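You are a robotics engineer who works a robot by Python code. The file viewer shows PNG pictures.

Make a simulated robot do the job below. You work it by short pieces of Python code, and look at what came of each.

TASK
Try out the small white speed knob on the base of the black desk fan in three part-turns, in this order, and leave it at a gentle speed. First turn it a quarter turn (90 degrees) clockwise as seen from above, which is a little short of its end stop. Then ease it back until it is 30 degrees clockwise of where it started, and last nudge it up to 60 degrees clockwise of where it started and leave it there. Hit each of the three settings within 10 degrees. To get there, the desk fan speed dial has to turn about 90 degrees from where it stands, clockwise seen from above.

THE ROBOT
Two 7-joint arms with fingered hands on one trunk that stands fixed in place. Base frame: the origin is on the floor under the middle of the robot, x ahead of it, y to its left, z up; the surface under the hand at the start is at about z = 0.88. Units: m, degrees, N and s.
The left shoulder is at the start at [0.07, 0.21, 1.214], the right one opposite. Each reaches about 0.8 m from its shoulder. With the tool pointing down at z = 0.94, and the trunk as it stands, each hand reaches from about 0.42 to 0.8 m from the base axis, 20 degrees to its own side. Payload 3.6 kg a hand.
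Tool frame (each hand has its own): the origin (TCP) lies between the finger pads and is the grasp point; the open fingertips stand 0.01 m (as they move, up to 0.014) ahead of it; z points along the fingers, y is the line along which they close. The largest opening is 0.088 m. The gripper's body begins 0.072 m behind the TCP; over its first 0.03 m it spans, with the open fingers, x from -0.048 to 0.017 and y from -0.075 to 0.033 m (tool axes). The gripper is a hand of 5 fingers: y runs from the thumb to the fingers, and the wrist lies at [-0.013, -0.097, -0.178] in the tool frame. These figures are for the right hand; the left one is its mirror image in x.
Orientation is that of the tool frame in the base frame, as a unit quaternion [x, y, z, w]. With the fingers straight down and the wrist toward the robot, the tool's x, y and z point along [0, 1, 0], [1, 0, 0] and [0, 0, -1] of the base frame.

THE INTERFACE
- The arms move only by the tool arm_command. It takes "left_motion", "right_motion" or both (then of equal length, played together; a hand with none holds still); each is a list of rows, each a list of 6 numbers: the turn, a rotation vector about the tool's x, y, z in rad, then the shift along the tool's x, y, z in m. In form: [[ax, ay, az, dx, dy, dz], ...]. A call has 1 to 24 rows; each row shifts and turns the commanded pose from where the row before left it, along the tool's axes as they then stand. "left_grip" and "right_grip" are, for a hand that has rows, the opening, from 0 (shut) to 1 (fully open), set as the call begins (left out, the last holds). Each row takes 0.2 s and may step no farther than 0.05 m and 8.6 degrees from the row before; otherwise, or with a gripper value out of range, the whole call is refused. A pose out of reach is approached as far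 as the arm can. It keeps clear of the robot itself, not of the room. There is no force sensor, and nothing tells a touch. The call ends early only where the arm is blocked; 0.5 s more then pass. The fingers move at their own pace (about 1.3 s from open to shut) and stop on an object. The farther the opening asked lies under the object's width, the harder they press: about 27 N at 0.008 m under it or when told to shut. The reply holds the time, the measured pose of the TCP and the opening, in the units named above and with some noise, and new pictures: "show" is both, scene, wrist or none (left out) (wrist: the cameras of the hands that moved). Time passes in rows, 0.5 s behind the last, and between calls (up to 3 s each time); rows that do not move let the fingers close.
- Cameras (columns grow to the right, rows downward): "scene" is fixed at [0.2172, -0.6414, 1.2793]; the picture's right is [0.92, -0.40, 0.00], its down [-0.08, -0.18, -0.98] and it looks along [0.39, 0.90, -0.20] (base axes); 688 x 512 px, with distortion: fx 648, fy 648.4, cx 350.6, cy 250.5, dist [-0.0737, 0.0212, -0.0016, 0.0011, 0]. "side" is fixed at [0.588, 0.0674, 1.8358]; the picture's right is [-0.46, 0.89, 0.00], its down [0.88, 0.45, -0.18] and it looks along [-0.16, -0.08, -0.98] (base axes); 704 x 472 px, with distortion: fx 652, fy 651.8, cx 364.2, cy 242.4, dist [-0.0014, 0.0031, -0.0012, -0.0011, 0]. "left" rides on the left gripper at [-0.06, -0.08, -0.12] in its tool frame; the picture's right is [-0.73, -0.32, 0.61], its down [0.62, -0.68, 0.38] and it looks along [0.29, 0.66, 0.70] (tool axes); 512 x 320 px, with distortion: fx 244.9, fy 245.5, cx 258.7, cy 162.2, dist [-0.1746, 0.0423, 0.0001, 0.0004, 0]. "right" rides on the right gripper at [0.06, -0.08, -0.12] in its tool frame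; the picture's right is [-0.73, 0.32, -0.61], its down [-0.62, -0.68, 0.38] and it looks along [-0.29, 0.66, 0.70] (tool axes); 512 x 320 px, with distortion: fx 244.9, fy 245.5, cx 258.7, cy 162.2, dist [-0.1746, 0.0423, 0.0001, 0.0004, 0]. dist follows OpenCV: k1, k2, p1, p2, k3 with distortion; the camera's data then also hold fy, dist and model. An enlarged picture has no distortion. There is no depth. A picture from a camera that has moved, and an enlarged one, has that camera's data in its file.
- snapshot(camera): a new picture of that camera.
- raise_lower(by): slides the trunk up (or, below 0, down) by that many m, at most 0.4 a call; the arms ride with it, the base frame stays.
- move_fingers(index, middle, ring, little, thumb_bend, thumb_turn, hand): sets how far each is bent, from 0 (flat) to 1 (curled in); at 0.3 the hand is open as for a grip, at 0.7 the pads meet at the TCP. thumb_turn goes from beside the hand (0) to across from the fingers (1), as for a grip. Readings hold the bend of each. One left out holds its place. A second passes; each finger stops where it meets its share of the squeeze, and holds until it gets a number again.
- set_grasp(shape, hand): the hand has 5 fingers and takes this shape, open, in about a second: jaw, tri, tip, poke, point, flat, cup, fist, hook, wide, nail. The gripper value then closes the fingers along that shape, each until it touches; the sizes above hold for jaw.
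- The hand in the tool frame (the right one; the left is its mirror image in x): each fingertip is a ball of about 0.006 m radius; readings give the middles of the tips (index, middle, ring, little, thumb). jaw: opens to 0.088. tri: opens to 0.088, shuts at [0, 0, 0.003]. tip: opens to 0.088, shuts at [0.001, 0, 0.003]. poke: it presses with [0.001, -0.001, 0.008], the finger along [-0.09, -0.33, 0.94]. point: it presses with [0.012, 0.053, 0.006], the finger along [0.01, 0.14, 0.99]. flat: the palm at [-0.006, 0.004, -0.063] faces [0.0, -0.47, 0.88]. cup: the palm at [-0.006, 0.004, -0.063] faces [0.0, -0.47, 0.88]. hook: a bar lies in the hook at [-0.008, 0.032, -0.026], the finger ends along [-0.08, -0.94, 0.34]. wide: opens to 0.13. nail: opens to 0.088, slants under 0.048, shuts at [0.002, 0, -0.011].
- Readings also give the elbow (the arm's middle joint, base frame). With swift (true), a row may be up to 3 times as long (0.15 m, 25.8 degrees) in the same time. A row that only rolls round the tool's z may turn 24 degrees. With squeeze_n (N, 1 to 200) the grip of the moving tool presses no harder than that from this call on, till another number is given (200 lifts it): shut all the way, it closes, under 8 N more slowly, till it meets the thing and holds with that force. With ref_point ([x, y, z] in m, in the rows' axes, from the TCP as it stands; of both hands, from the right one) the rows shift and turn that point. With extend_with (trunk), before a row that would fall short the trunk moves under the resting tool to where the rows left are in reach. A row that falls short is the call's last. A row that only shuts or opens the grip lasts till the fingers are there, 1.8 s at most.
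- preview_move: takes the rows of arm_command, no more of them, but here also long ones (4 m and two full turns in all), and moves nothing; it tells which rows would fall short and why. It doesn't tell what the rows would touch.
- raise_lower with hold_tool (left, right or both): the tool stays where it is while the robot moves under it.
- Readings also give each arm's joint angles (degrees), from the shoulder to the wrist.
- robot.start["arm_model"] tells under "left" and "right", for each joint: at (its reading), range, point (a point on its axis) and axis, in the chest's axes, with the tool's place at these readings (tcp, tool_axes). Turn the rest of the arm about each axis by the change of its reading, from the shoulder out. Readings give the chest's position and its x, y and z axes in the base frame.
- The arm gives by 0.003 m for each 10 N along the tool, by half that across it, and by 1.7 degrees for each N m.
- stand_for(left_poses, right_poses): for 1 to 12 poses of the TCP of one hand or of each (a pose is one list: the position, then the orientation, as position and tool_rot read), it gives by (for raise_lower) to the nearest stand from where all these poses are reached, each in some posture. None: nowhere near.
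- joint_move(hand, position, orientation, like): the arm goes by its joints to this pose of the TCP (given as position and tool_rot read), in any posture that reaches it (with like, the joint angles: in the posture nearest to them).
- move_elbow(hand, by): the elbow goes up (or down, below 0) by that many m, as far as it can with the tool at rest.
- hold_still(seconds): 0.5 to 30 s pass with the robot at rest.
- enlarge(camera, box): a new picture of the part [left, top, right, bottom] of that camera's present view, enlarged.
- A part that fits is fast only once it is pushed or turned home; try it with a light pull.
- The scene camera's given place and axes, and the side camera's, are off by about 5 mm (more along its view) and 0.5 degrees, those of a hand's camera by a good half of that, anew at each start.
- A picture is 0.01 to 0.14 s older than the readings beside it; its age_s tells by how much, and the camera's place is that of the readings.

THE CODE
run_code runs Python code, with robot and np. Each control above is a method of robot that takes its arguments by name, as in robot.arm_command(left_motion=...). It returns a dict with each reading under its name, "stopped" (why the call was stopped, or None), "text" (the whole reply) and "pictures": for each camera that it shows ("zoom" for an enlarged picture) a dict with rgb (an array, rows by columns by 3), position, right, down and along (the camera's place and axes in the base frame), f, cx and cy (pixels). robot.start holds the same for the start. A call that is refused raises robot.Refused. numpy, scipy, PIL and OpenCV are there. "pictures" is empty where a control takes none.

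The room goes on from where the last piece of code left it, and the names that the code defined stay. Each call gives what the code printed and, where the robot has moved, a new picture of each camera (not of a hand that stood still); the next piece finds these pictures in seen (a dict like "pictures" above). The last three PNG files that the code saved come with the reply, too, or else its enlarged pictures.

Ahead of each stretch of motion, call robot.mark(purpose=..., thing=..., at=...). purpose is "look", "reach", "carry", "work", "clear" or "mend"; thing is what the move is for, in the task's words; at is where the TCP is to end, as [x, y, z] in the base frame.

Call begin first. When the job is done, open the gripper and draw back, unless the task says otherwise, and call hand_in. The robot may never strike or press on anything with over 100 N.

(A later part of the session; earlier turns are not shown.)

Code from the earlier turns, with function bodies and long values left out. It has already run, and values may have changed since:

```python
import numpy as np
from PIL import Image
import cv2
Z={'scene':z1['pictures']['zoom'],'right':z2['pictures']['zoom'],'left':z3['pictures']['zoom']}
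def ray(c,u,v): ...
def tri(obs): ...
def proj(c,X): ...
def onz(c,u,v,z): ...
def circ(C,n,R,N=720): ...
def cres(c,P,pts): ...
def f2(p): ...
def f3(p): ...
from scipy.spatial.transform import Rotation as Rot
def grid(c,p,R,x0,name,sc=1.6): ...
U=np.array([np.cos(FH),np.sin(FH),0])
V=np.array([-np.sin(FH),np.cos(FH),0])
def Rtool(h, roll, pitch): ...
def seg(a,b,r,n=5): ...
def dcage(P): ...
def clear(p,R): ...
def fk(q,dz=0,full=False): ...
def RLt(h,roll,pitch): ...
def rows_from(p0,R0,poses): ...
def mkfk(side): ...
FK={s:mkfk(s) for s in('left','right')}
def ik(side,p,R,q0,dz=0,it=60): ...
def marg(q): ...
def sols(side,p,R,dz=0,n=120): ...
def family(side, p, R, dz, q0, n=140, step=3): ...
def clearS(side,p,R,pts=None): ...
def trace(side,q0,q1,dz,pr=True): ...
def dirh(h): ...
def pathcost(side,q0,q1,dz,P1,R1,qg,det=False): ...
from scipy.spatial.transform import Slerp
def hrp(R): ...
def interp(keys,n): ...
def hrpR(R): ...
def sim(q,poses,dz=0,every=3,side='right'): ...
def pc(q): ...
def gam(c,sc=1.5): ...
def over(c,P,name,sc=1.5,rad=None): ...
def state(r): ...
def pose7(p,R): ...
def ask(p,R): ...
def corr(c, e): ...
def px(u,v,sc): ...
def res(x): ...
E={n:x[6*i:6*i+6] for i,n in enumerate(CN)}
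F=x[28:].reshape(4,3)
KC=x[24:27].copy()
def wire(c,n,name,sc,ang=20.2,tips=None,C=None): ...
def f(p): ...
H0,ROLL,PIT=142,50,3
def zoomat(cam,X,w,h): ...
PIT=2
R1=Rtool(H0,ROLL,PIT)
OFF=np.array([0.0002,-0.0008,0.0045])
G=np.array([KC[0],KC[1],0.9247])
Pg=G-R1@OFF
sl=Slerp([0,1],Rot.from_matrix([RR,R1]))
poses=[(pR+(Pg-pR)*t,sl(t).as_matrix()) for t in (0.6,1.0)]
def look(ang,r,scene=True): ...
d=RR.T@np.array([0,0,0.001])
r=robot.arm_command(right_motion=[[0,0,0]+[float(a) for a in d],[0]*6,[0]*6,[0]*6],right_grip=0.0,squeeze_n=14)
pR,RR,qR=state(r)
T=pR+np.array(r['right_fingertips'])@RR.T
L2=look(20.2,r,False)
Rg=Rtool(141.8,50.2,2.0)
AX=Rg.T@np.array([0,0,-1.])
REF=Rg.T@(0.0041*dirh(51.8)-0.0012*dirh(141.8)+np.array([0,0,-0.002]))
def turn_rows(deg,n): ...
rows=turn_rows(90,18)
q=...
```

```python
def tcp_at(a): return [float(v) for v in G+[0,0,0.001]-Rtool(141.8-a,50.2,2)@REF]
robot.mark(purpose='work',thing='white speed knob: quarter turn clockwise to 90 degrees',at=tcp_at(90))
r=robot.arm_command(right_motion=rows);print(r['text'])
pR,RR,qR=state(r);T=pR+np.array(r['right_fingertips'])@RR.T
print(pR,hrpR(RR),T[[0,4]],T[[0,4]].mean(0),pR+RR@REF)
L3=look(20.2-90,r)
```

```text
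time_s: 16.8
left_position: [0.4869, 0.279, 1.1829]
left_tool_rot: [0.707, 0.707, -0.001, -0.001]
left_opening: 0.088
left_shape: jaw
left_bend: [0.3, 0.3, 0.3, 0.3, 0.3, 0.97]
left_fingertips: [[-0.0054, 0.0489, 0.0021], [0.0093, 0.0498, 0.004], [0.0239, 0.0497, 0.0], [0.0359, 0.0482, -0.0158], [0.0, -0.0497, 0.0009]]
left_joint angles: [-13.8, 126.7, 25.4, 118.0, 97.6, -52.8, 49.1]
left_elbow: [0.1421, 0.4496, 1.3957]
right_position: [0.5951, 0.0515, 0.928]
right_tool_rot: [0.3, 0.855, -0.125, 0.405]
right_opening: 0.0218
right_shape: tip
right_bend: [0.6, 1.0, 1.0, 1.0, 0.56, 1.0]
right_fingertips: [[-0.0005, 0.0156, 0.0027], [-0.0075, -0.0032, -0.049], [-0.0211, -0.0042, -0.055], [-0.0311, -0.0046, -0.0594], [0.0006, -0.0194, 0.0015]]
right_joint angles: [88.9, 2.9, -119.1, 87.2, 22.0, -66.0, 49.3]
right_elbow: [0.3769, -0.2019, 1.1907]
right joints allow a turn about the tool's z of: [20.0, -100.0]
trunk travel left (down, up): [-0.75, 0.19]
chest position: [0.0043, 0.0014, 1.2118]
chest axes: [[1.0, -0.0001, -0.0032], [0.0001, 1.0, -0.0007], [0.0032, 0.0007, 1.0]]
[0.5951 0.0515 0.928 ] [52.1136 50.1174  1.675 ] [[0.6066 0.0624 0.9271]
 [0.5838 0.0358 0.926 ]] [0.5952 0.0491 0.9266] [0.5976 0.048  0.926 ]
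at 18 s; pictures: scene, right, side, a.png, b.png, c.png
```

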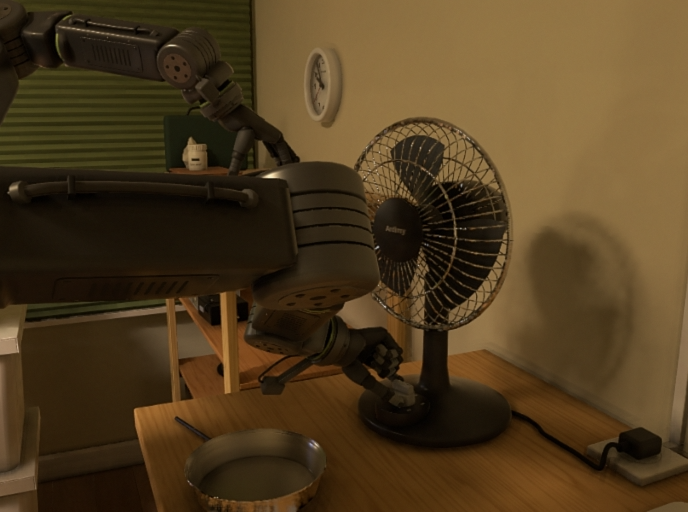

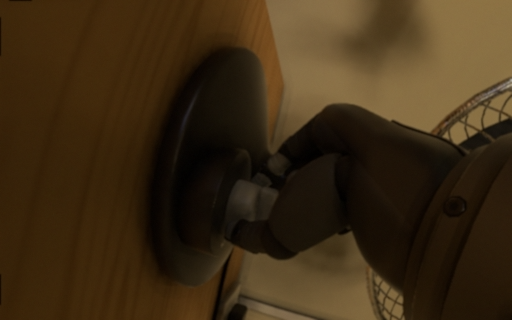

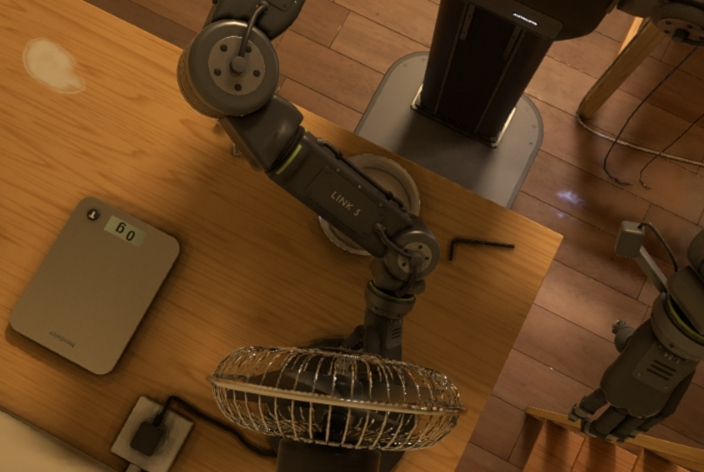

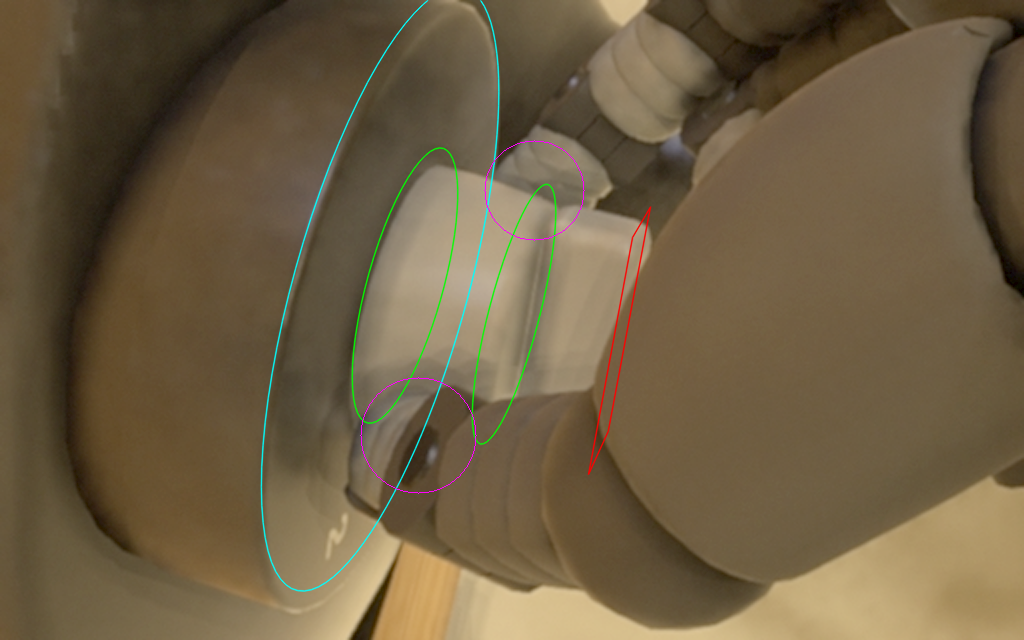

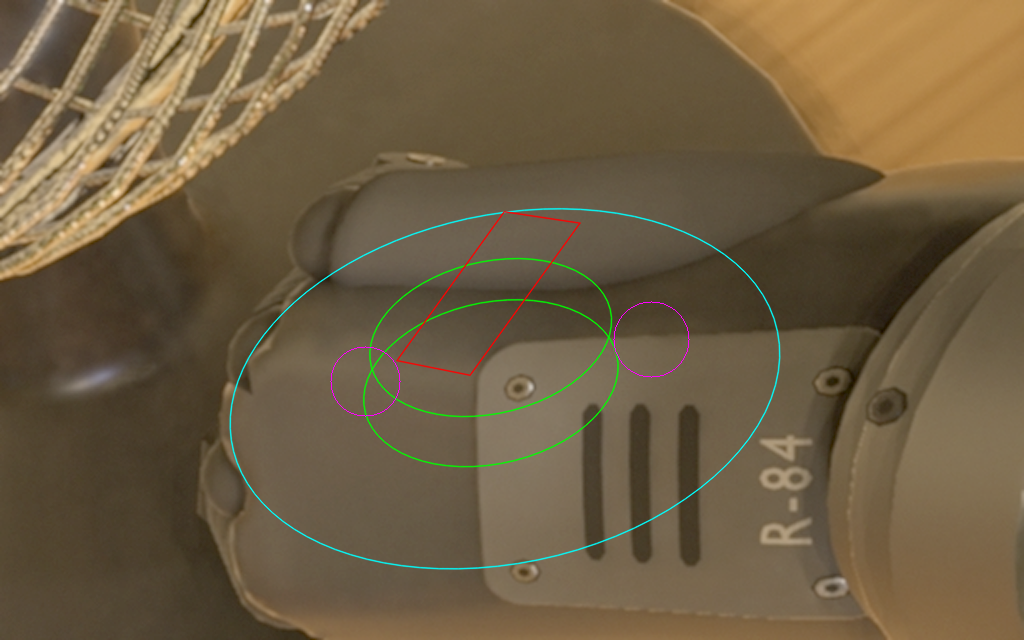

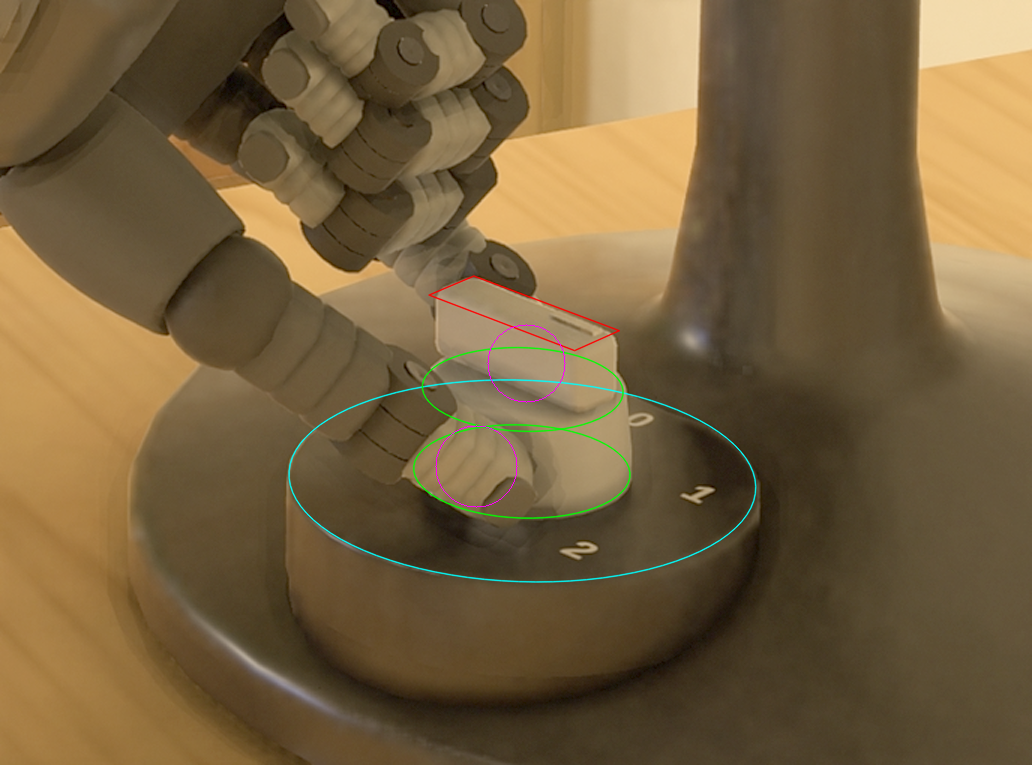

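```python
rows=turn_rows(-60,13)
pv=robot.preview_move(right_motion=rows)['text'];print(pv);assert pv.startswith('every row')
robot.mark(purpose='work',thing='white speed knob: ease back to 30 degrees',at=tcp_at(30))
r=robot.arm_command(right_motion=rows);print(r['text'])
pR,RR,qR=state(r);T=pR+np.array(r['right_fingertips'])@RR.T
print(pR,hrpR(RR),T[[0,4]],T[[0,4]].mean(0),pR+RR@REF)
L4=look(20.2-30,r)
```

```text
every row is in reach
right fingertips at the last pose, as now bent (base frame): [[0.59, 0.064, 0.925], [0.565, 0.033, 0.965], [0.57, 0.032, 0.979], [0.574, 0.032, 0.99], [0.603, 0.03, 0.925]]
time_s: 23.4
left_position: [0.4867, 0.279, 1.1829]
left_tool_rot: [0.707, 0.707, 0.0, -0.001]
left_opening: 0.088
left_shape: jaw
left_bend: [0.3, 0.3, 0.3, 0.3, 0.3, 0.97]
left_fingertips: [[-0.0054, 0.0489, 0.0021], [0.0093, 0.0498, 0.004], [0.0239, 0.0497, 0.0], [0.0359, 0.0482, -0.0158], [0.0, -0.0497, 0.0009]]
left_joint angles: [-14.0, 126.7, 25.3, 118.2, 97.3, -52.6, 49.4]
left_elbow: [0.1425, 0.4485, 1.3955]
right_position: [0.594, 0.0481, 0.9291]
right_tool_rot: [-0.165, 0.891, 0.094, 0.413]
right_opening: 0.0219
right_shape: tip
right_bend: [0.6, 1.0, 1.0, 1.0, 0.56, 1.0]
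right_fingertips: [[-0.0005, 0.0156, 0.0027], [-0.0075, -0.0032, -0.049], [-0.0211, -0.0042, -0.055], [-0.0311, -0.0046, -0.0594], [0.0013, -0.0209, 0.0019]]
right_joint angles: [88.5, 22.4, -118.8, 84.1, 0.3, 4.6, 26.8]
right_elbow: [0.3614, -0.3024, 1.1946]
right joints allow a turn about the tool's z of: [100.0, -220.0]
trunk travel left (down, up): [-0.75, 0.19]
chest position: [0.0038, 0.0014, 1.2148]
chest axes: [[1.0, 0.0, -0.003], [0.0, 1.0, -0.0007], [0.003, 0.0007, 1.0]]
[0.594  0.0481 0.9291] [111.8183  50.0824   1.788 ] [[0.5904 0.0635 0.9282]
 [0.6023 0.029  0.9262]] [0.5964 0.0463 0.9272] [0.5983 0.0485 0.9271]
at 25 s; pictures: scene, right, side, a.png, b.png, c.png
```

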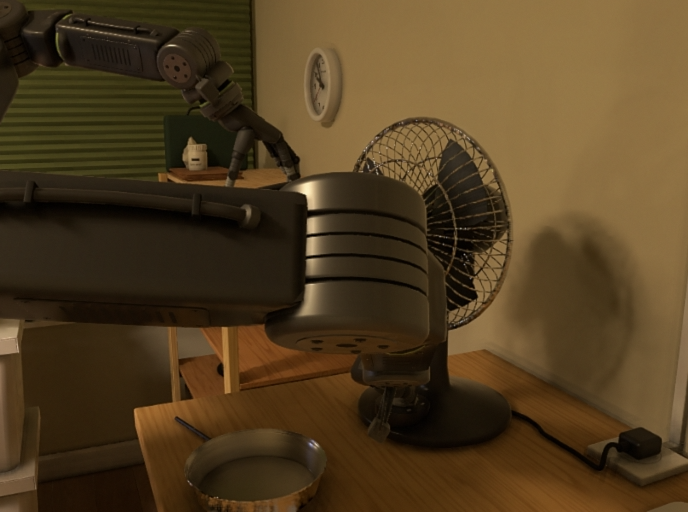

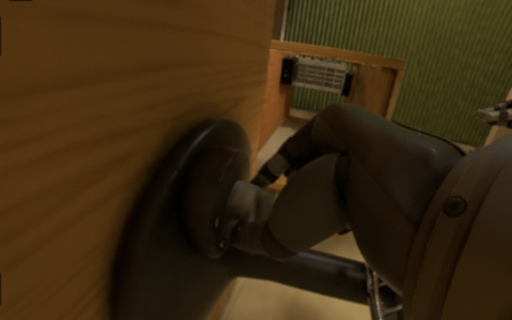

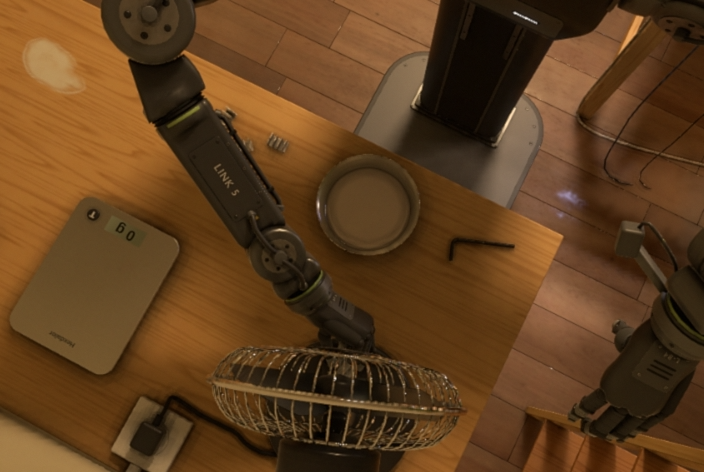

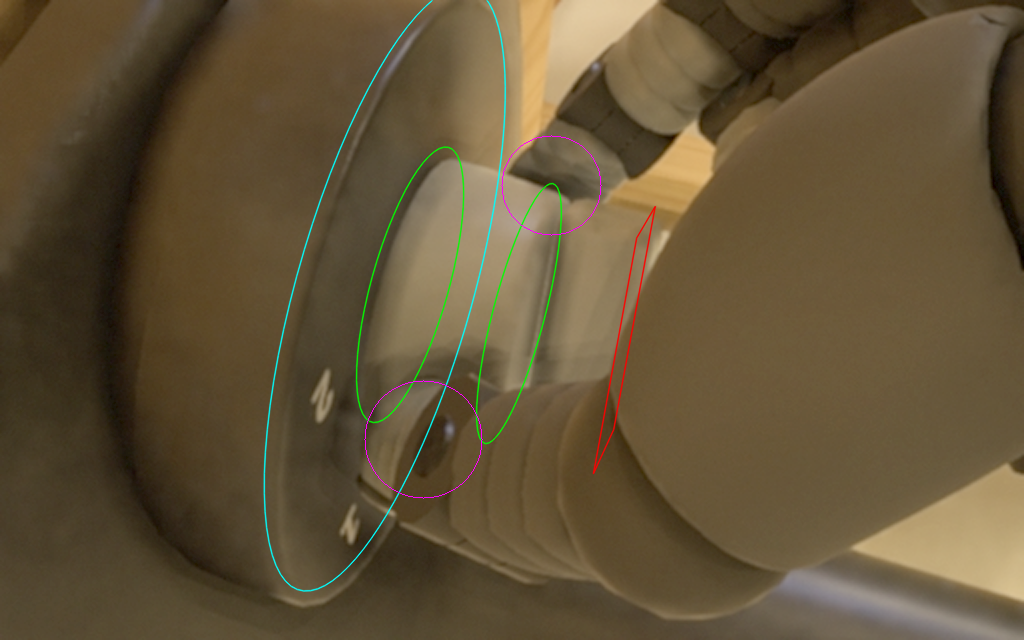

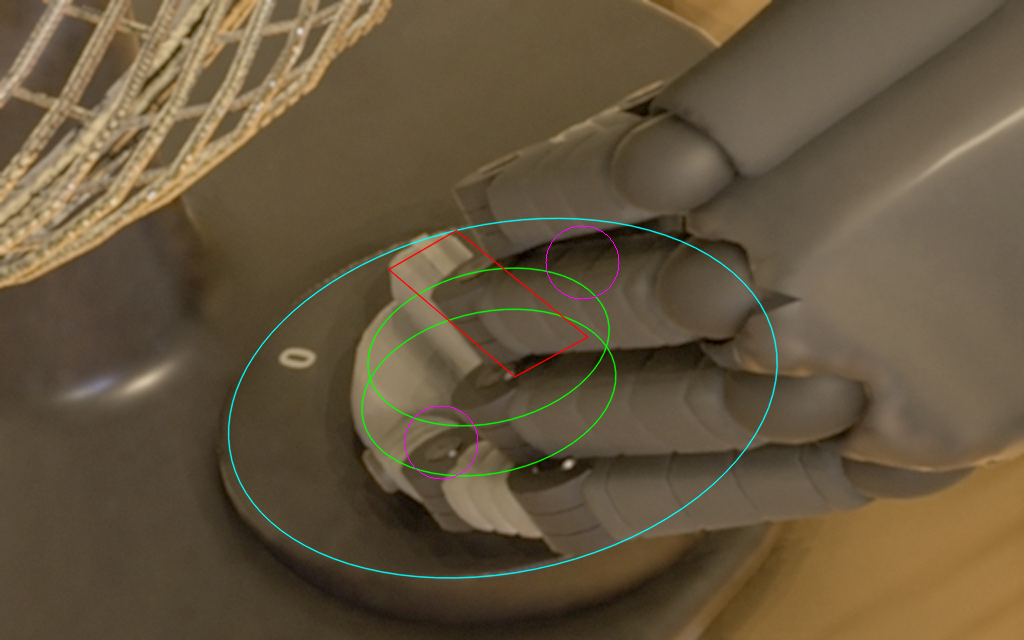

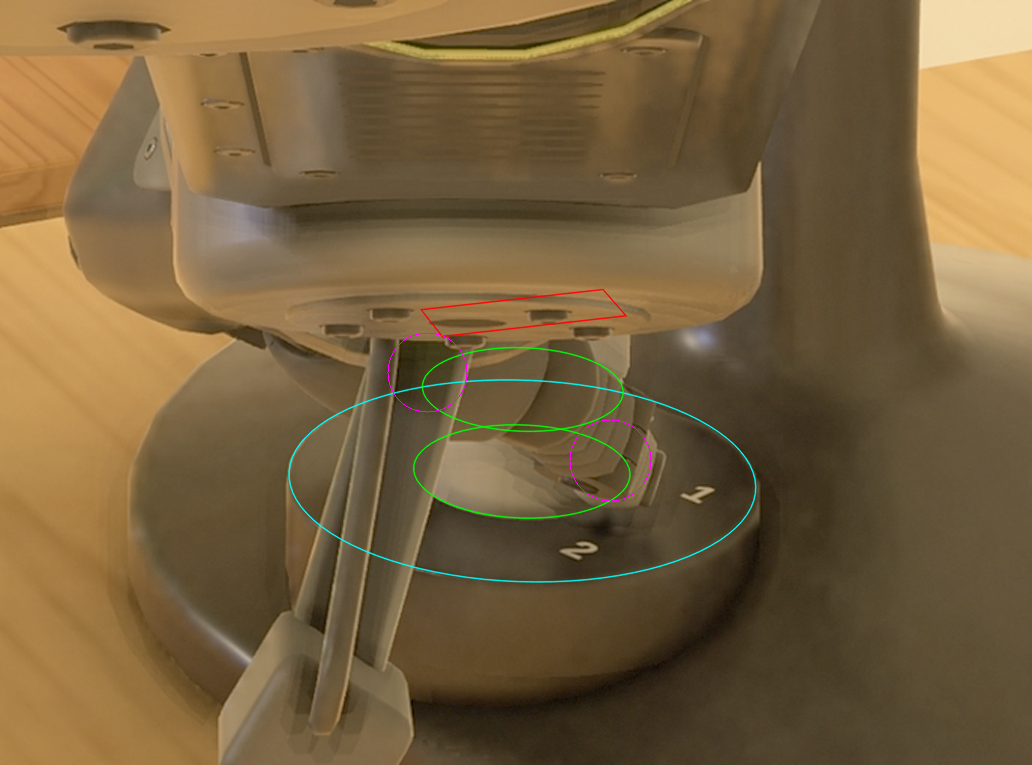

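```python
def topview(c,n,z,ref=None,half=0.036,S=800):
    c2=corr(c,E[n]);g=np.linspace(-half,half,S)
    X=KC[None,None,:]+(-g)[:,None,None]*U+(-g)[None,:,None]*V;X=X.copy();X[...,2]=z
    q=proj(c2,X.reshape(-1,3)).reshape(S,S,2)
    if ref is not None: q=q+(np.array(ref)-proj(c2,F[0])[0])
    im=cv2.remap(np.ascontiguousarray(c['rgb']),q[...,0].astype(np.float32),q[...,1].astype(np.float32),cv2.INTER_CUBIC)
    im=(255*np.clip(im/np.percentile(im,99.8),0,1)**0.8).astype(np.uint8)
    for a in range(0,121,10):
        d=np.array([np.sin(np.radians(a)),-np.cos(np.radians(a))]);k=S/(2*half)
        cv2.line(im,tuple((S/2+d*.0165*k).astype(int)),tuple((S/2+d*(.024 if a%30==0 else .02)*k).astype(int)),(0,255,0),1,cv2.LINE_AA)
    cv2.circle(im,(S//2,S//2),3,(255,0,0),-1)
    return im
def find0(c):
    c2=corr(c,E['left']);u,v=proj(c2,F[0])[0];g=c['rgb'].astype(float).mean(2);u=int(u);v=int(v)
    w=g[v-16:v+17,u-22:u+18];w=np.maximum(w-(np.median(w)+w.max())/2,0);yy,xx=np.mgrid[v-16:v+17,u-22:u+18]
    return (w*xx).sum()/w.sum(),(w*yy).sum()/w.sum()
ims=[topview(c,'left',F[3][2],find0(c))[100:600,150:700] for c in (Z['left'],L2[1],L4[1])]
Image.fromarray(np.hstack(ims)).save('a.png')
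Image.fromarray(topview(L3[2],'scene',F[3][2])).save('b.png')
```

```text
at 25 s; pictures: a.png, b.png
```

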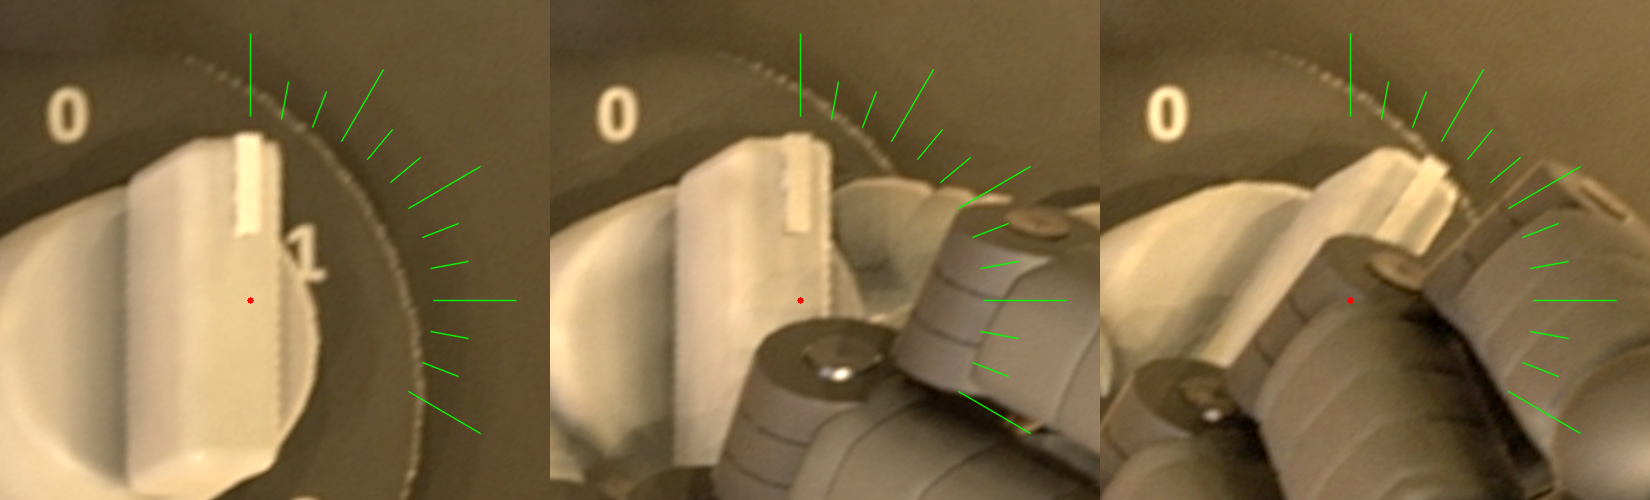

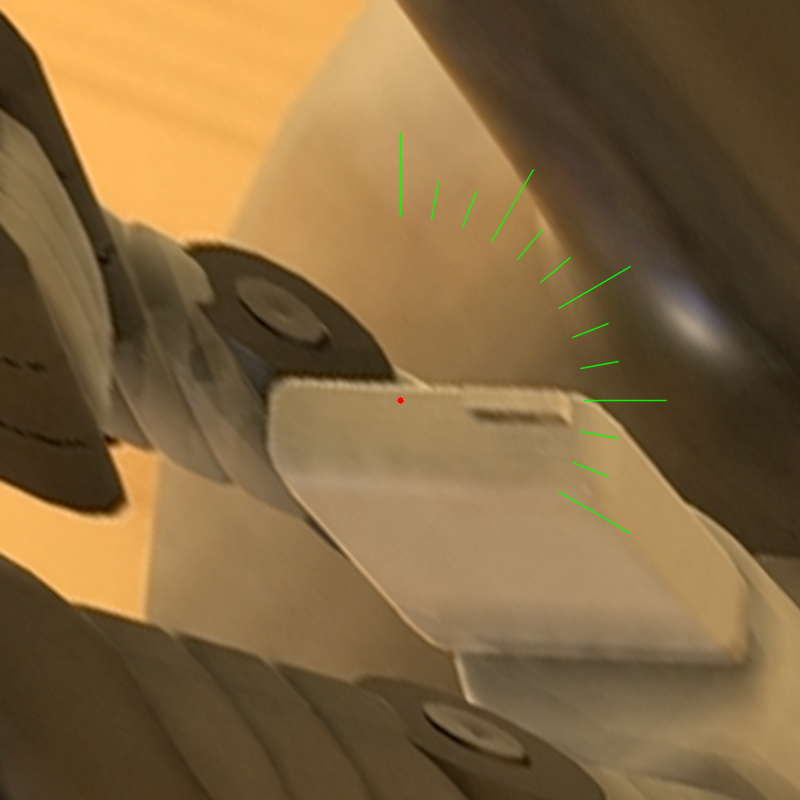

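```python
rows=turn_rows(28,7)
pv=robot.preview_move(right_motion=rows)['text'];print(pv);assert pv.startswith('every row')
robot.mark(purpose='work',thing='white speed knob: nudge up to 60 degrees',at=tcp_at(58))
r=robot.arm_command(right_motion=rows);print(r['text'])
pR,RR,qR=state(r);T=pR+np.array(r['right_fingertips'])@RR.T
print(pR,hrpR(RR),T[[0,4]],T[[0,4]].mean(0),pR+RR@REF)
L5=look(20.2-60,r)
Image.fromarray(np.hstack([topview(L5[2],'scene',F[3][2]),topview(L5[1],'left',F[3][2])])).save('b.png')
```

```text
every row is in reach
right fingertips at the last pose, as now bent (base frame): [[0.599, 0.067, 0.927], [0.562, 0.051, 0.965], [0.566, 0.048, 0.98], [0.569, 0.046, 0.99], [0.595, 0.03, 0.925]]
time_s: 28.8
left_position: [0.4865, 0.2789, 1.1829]
left_tool_rot: [0.707, 0.707, 0.0, -0.001]
left_opening: 0.088
left_shape: jaw
left_bend: [0.3, 0.3, 0.3, 0.3, 0.3, 0.97]
left_fingertips: [[-0.0054, 0.0489, 0.0021], [0.0093, 0.0498, 0.004], [0.0239, 0.0497, 0.0], [0.0359, 0.0482, -0.0158], [0.0, -0.0497, 0.0009]]
left_joint angles: [-14.4, 126.6, 24.9, 118.5, 96.5, -52.1, 50.0]
left_elbow: [0.145, 0.4489, 1.401]
right_position: [0.594, 0.0493, 0.9288]
right_tool_rot: [0.054, 0.906, -0.008, 0.42]
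right_opening: 0.0215
right_shape: tip
right_bend: [0.61, 1.0, 1.0, 1.0, 0.57, 1.0]
right_fingertips: [[-0.0005, 0.0156, 0.0027], [-0.0075, -0.0032, -0.049], [-0.0211, -0.0042, -0.055], [-0.0311, -0.0046, -0.0594], [0.0001, -0.021, 0.0032]]
right_joint angles: [87.4, 17.7, -117.9, 92.9, 7.0, -32.9, 35.9]
right_elbow: [0.3688, -0.2792, 1.1917]
right joints allow a turn about the tool's z of: [120.0, -30.0]
trunk travel left (down, up): [-0.75, 0.19]
chest position: [0.0037, 0.0008, 1.2194]
chest axes: [[1.0, -0.0001, -0.0025], [0.0001, 1.0, -0.0006], [0.0025, 0.0006, 1.0]]
[0.594  0.0493 0.9288] [83.9962 49.6499  1.7683] [[0.598  0.0646 0.9279]
 [0.5942 0.0282 0.926 ]] [0.5961 0.0464 0.927 ] [0.5979 0.0477 0.9268]
at 30 s; pictures: scene, right, side, a.png, c.png, b.png
```

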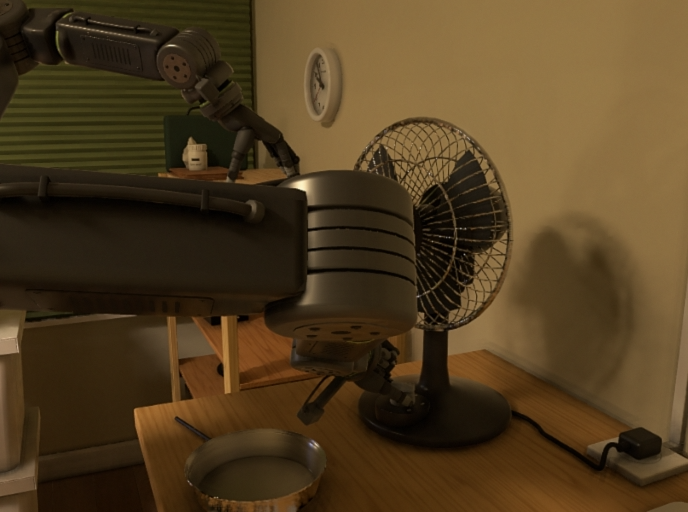

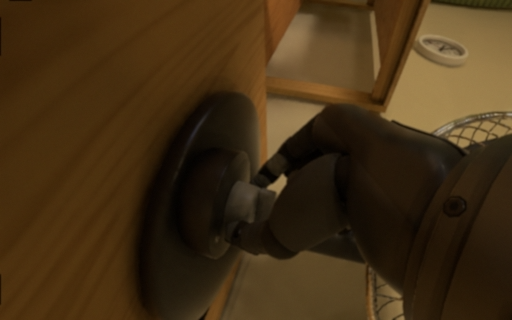

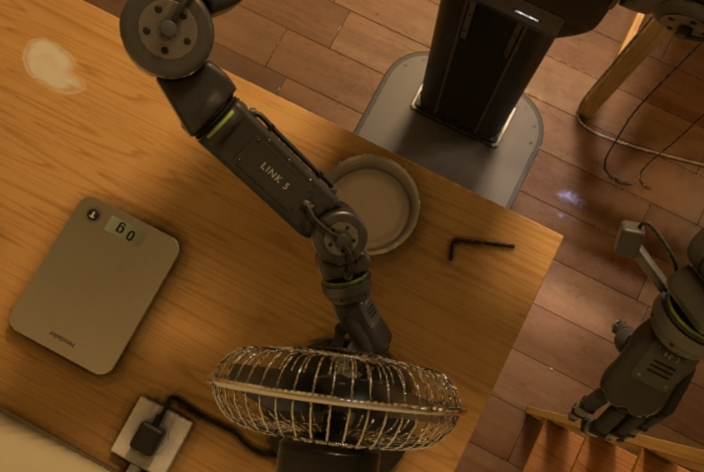

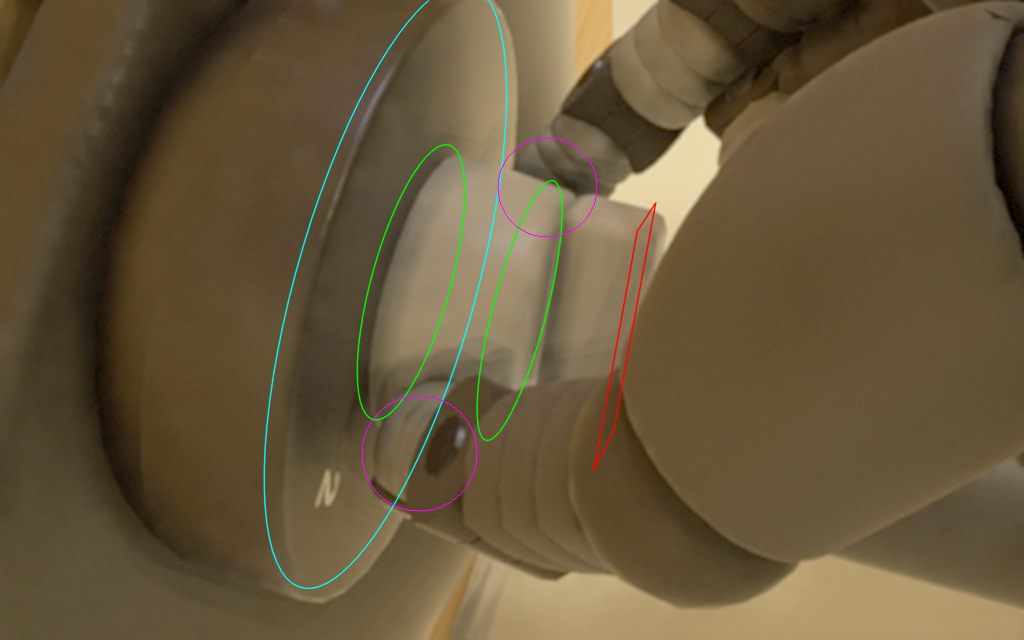

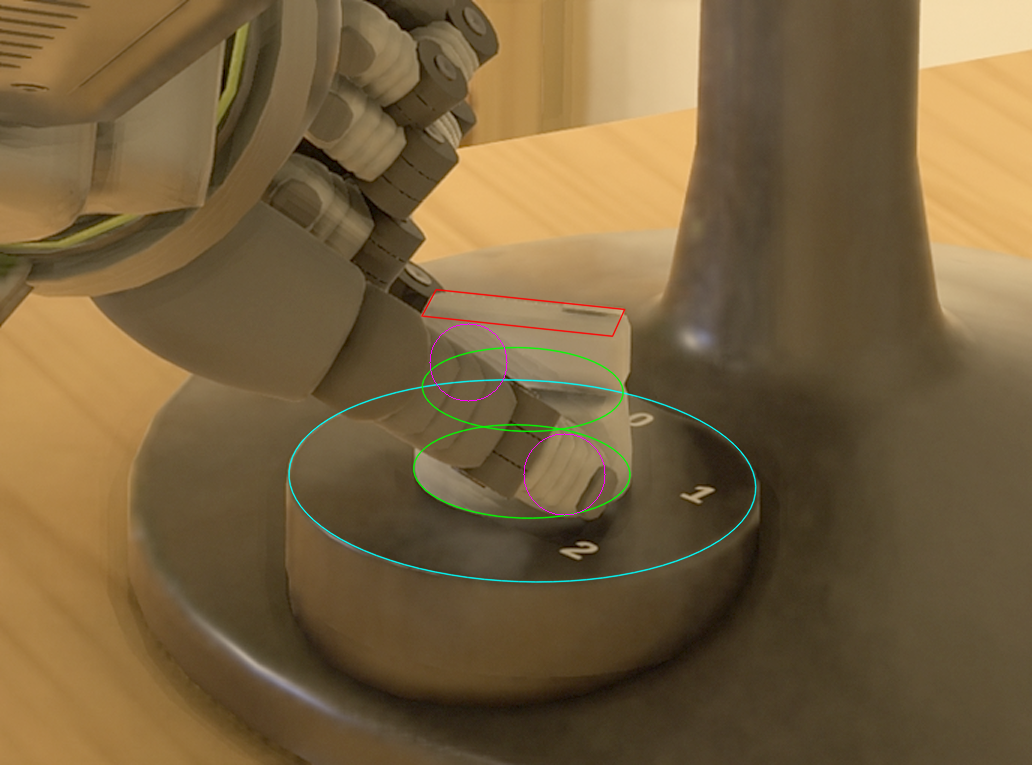

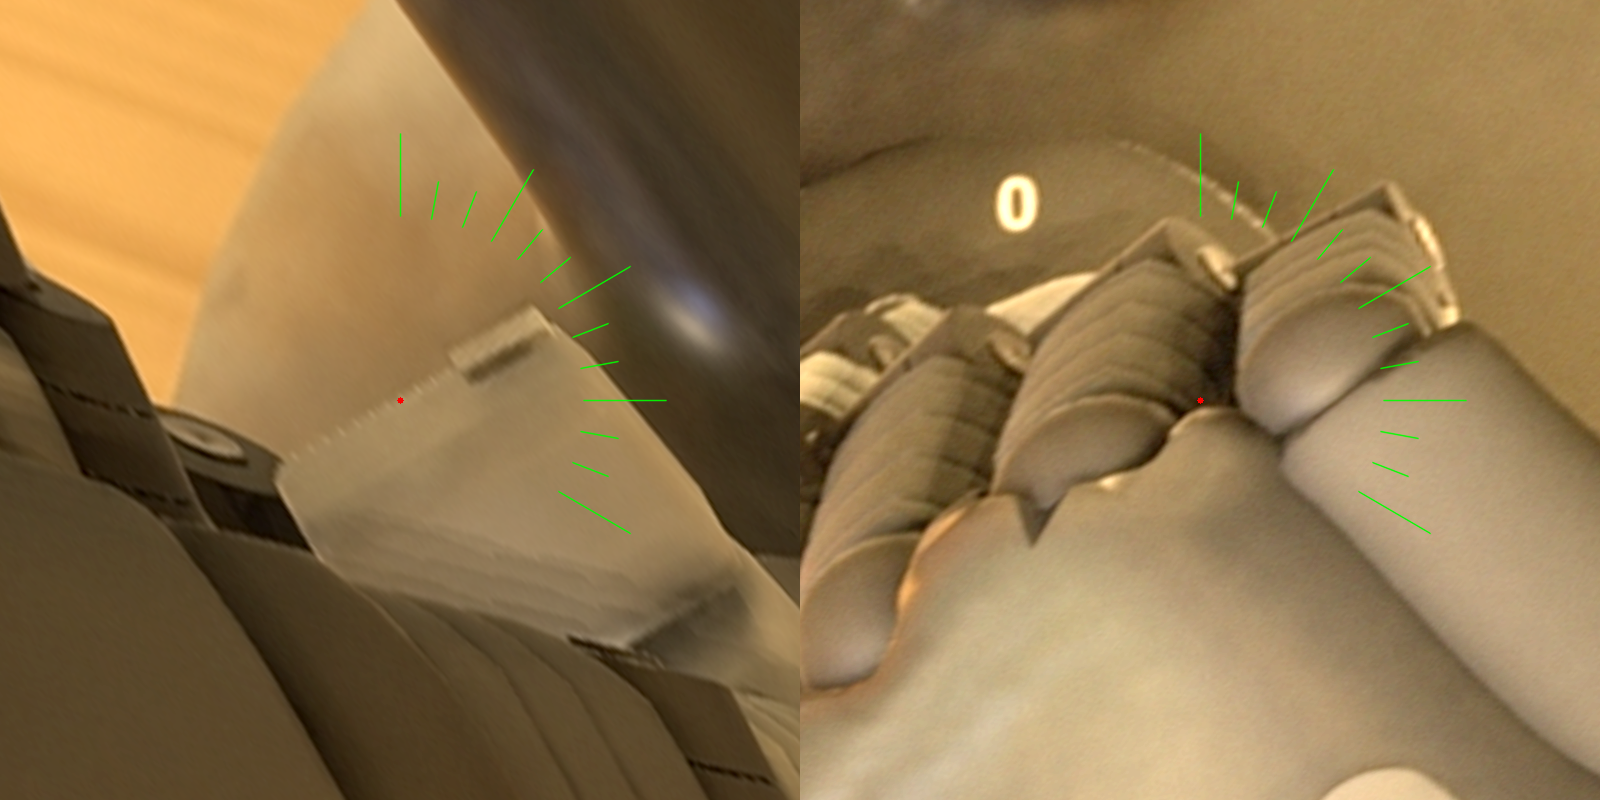

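```python
Pe=pR+np.array([-0.10,-0.035,0.085]);ctrl=pR+0.055*dirh(180)+[0,0,0.018]
Re=Rtool(95,48,10);sl=Slerp([0,1],Rot.from_matrix([RR,Re]))
N=8;poses=[(pR,RR)]*4
for i in range(1,N+1):
    t=0.5*(1-np.cos(np.pi*i/N));poses.append(((1-t)**2*pR+2*t*(1-t)*ctrl+t*t*Pe,sl(t*t).as_matrix()))
cl=np.array([clear(p,R) for p,R in poses]);print(cl)
rows=rows_from(pR,RR,poses)
pv=robot.preview_move(right_motion=rows)['text'];print(pv);assert pv.startswith('every row') and cl.min()>0.01
robot.mark(purpose='clear',thing='white speed knob of the desk fan',at=[float(a) for a in Pe])
r=robot.arm_command(right_motion=rows,right_grip=1.0);print(r['text'])
X=KC+[0,0,.014];b=zoomat('left',X,86,54);c=zoomat('scene',X,115,86)
wire(c,'scene','c.png',1.5,20.2-60)
Image.fromarray(np.hstack([topview(c,'scene',F[3][2]),topview(b,'left',F[3][2],find0(b))])).save('b.png')
```

```text
[[0.0228 0.0324 0.0575 0.0184]
 [0.0228 0.0324 0.0575 0.0184]
 [0.0228 0.0324 0.0575 0.0184]
 [0.0228 0.0324 0.0575 0.0184]
 [0.0245 0.0366 0.059  0.0198]
 [0.0299 0.0483 0.0639 0.0245]
 [0.0376 0.0656 0.0737 0.0336]
 [0.046  0.086  0.0889 0.047 ]
 [0.0583 0.1064 0.1052 0.0633]
 [0.0733 0.1239 0.1212 0.0793]
 [0.0835 0.1358 0.1328 0.0909]
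 [0.0854 0.1401 0.1371 0.0951]]
every row is in reach
right fingertips at the last pose, as now bent (base frame): [[0.495, 0.032, 1.013], [0.463, 0.005, 1.049], [0.468, 0.001, 1.063], [0.472, -0.002, 1.073], [0.498, -0.004, 1.007]]
time_s: 40.0
left_position: [0.4866, 0.2789, 1.183]
left_tool_rot: [0.707, 0.707, -0.001, -0.001]
left_opening: 0.088
left_shape: jaw
left_bend: [0.3, 0.3, 0.3, 0.3, 0.3, 0.97]
left_fingertips: [[-0.0054, 0.0489, 0.0021], [0.0093, 0.0498, 0.004], [0.0239, 0.0497, 0.0], [0.0359, 0.0482, -0.0158], [0.0, -0.0497, 0.0009]]
left_joint angles: [-14.5, 126.6, 24.9, 118.6, 96.4, -52.0, 50.1]
left_elbow: [0.1442, 0.4486, 1.3996]
right_position: [0.4957, 0.0147, 1.0138]
right_tool_rot: [-0.003, 0.909, 0.097, 0.404]
right_opening: 0.0799
right_shape: tip
right_bend: [0.31, 0.93, 0.95, 0.96, 0.35, 0.98]
right_fingertips: [[-0.0005, 0.0483, 0.0022], [-0.0074, -0.0032, -0.0403], [-0.0212, -0.006, -0.0465], [-0.0302, -0.0068, -0.0526], [0.0, -0.0501, 0.0009]]
right_joint angles: [95.6, 38.3, -115.9, 122.9, 4.1, -29.2, 35.4]
right_elbow: [0.3259, -0.3812, 1.2341]
right joints allow a turn about the tool's z of: [130.0, -50.0]
trunk travel left (down, up): [-0.755, 0.185]
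chest position: [0.004, 0.0, 1.2197]
chest axes: [[1.0, 0.0, -0.0024], [0.0, 1.0, -0.0006], [0.0024, 0.0006, 1.0]]
at 40 s; pictures: scene, right, side, c.png, b.png
```

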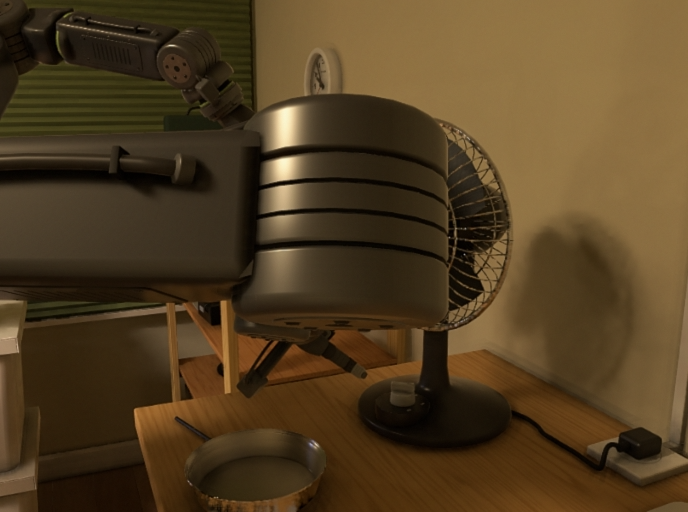

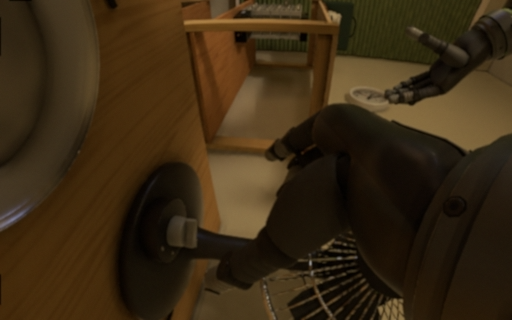

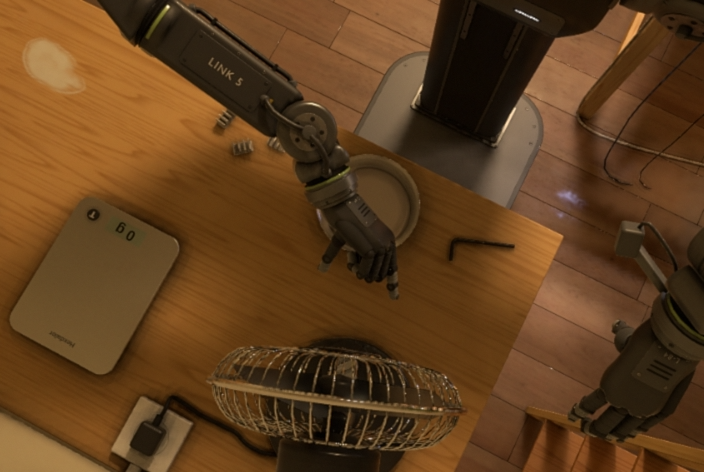

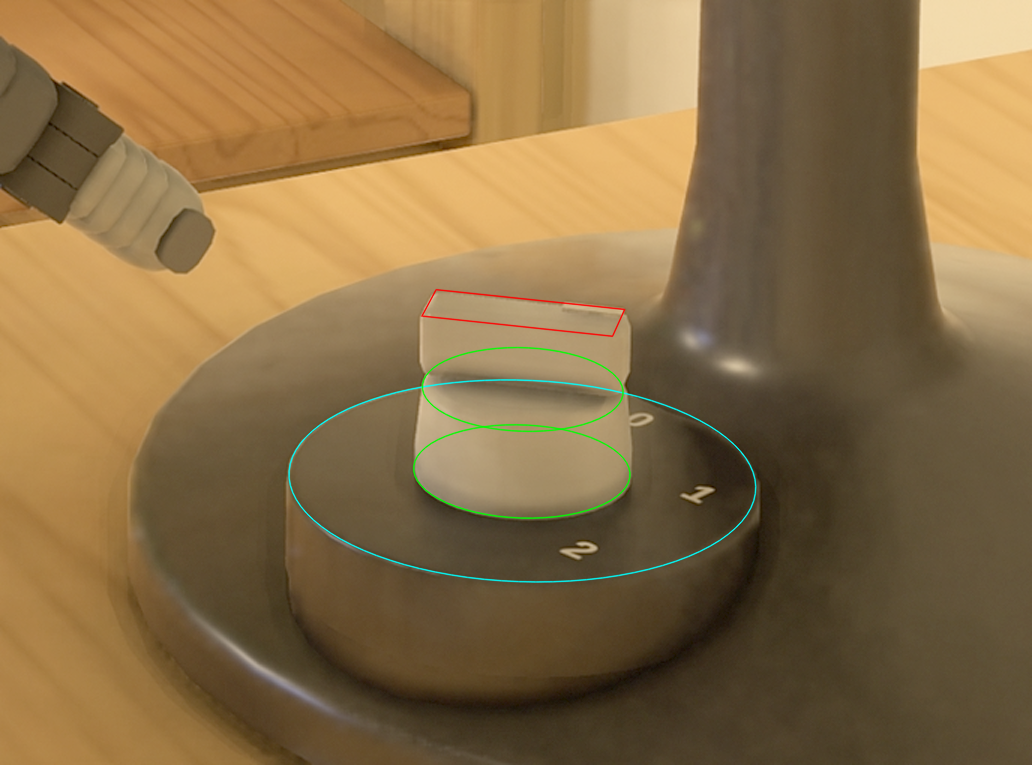

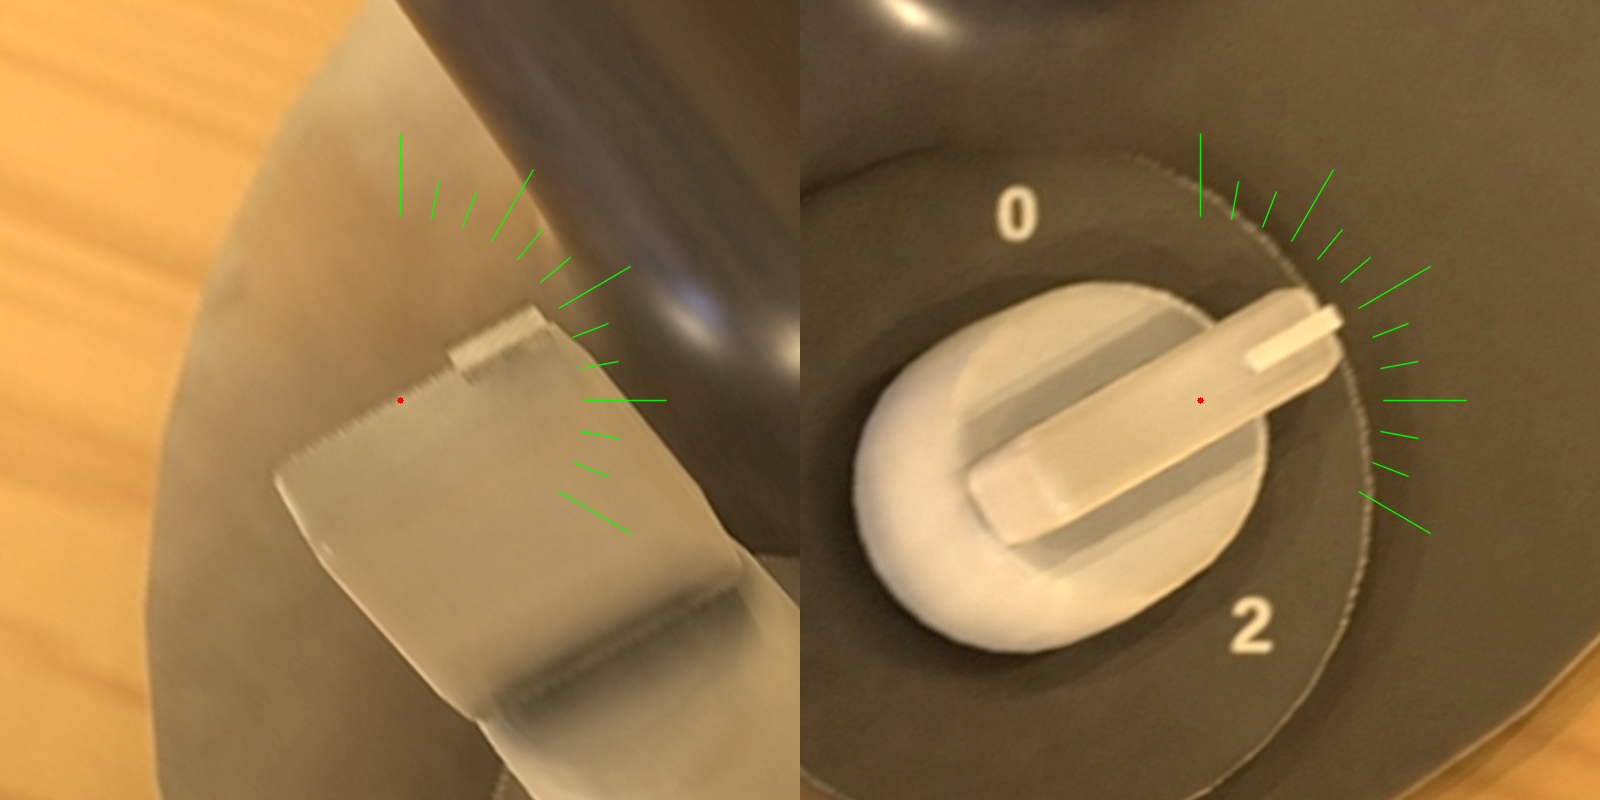

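Request:
hand_in()

```text
Handed in.
```

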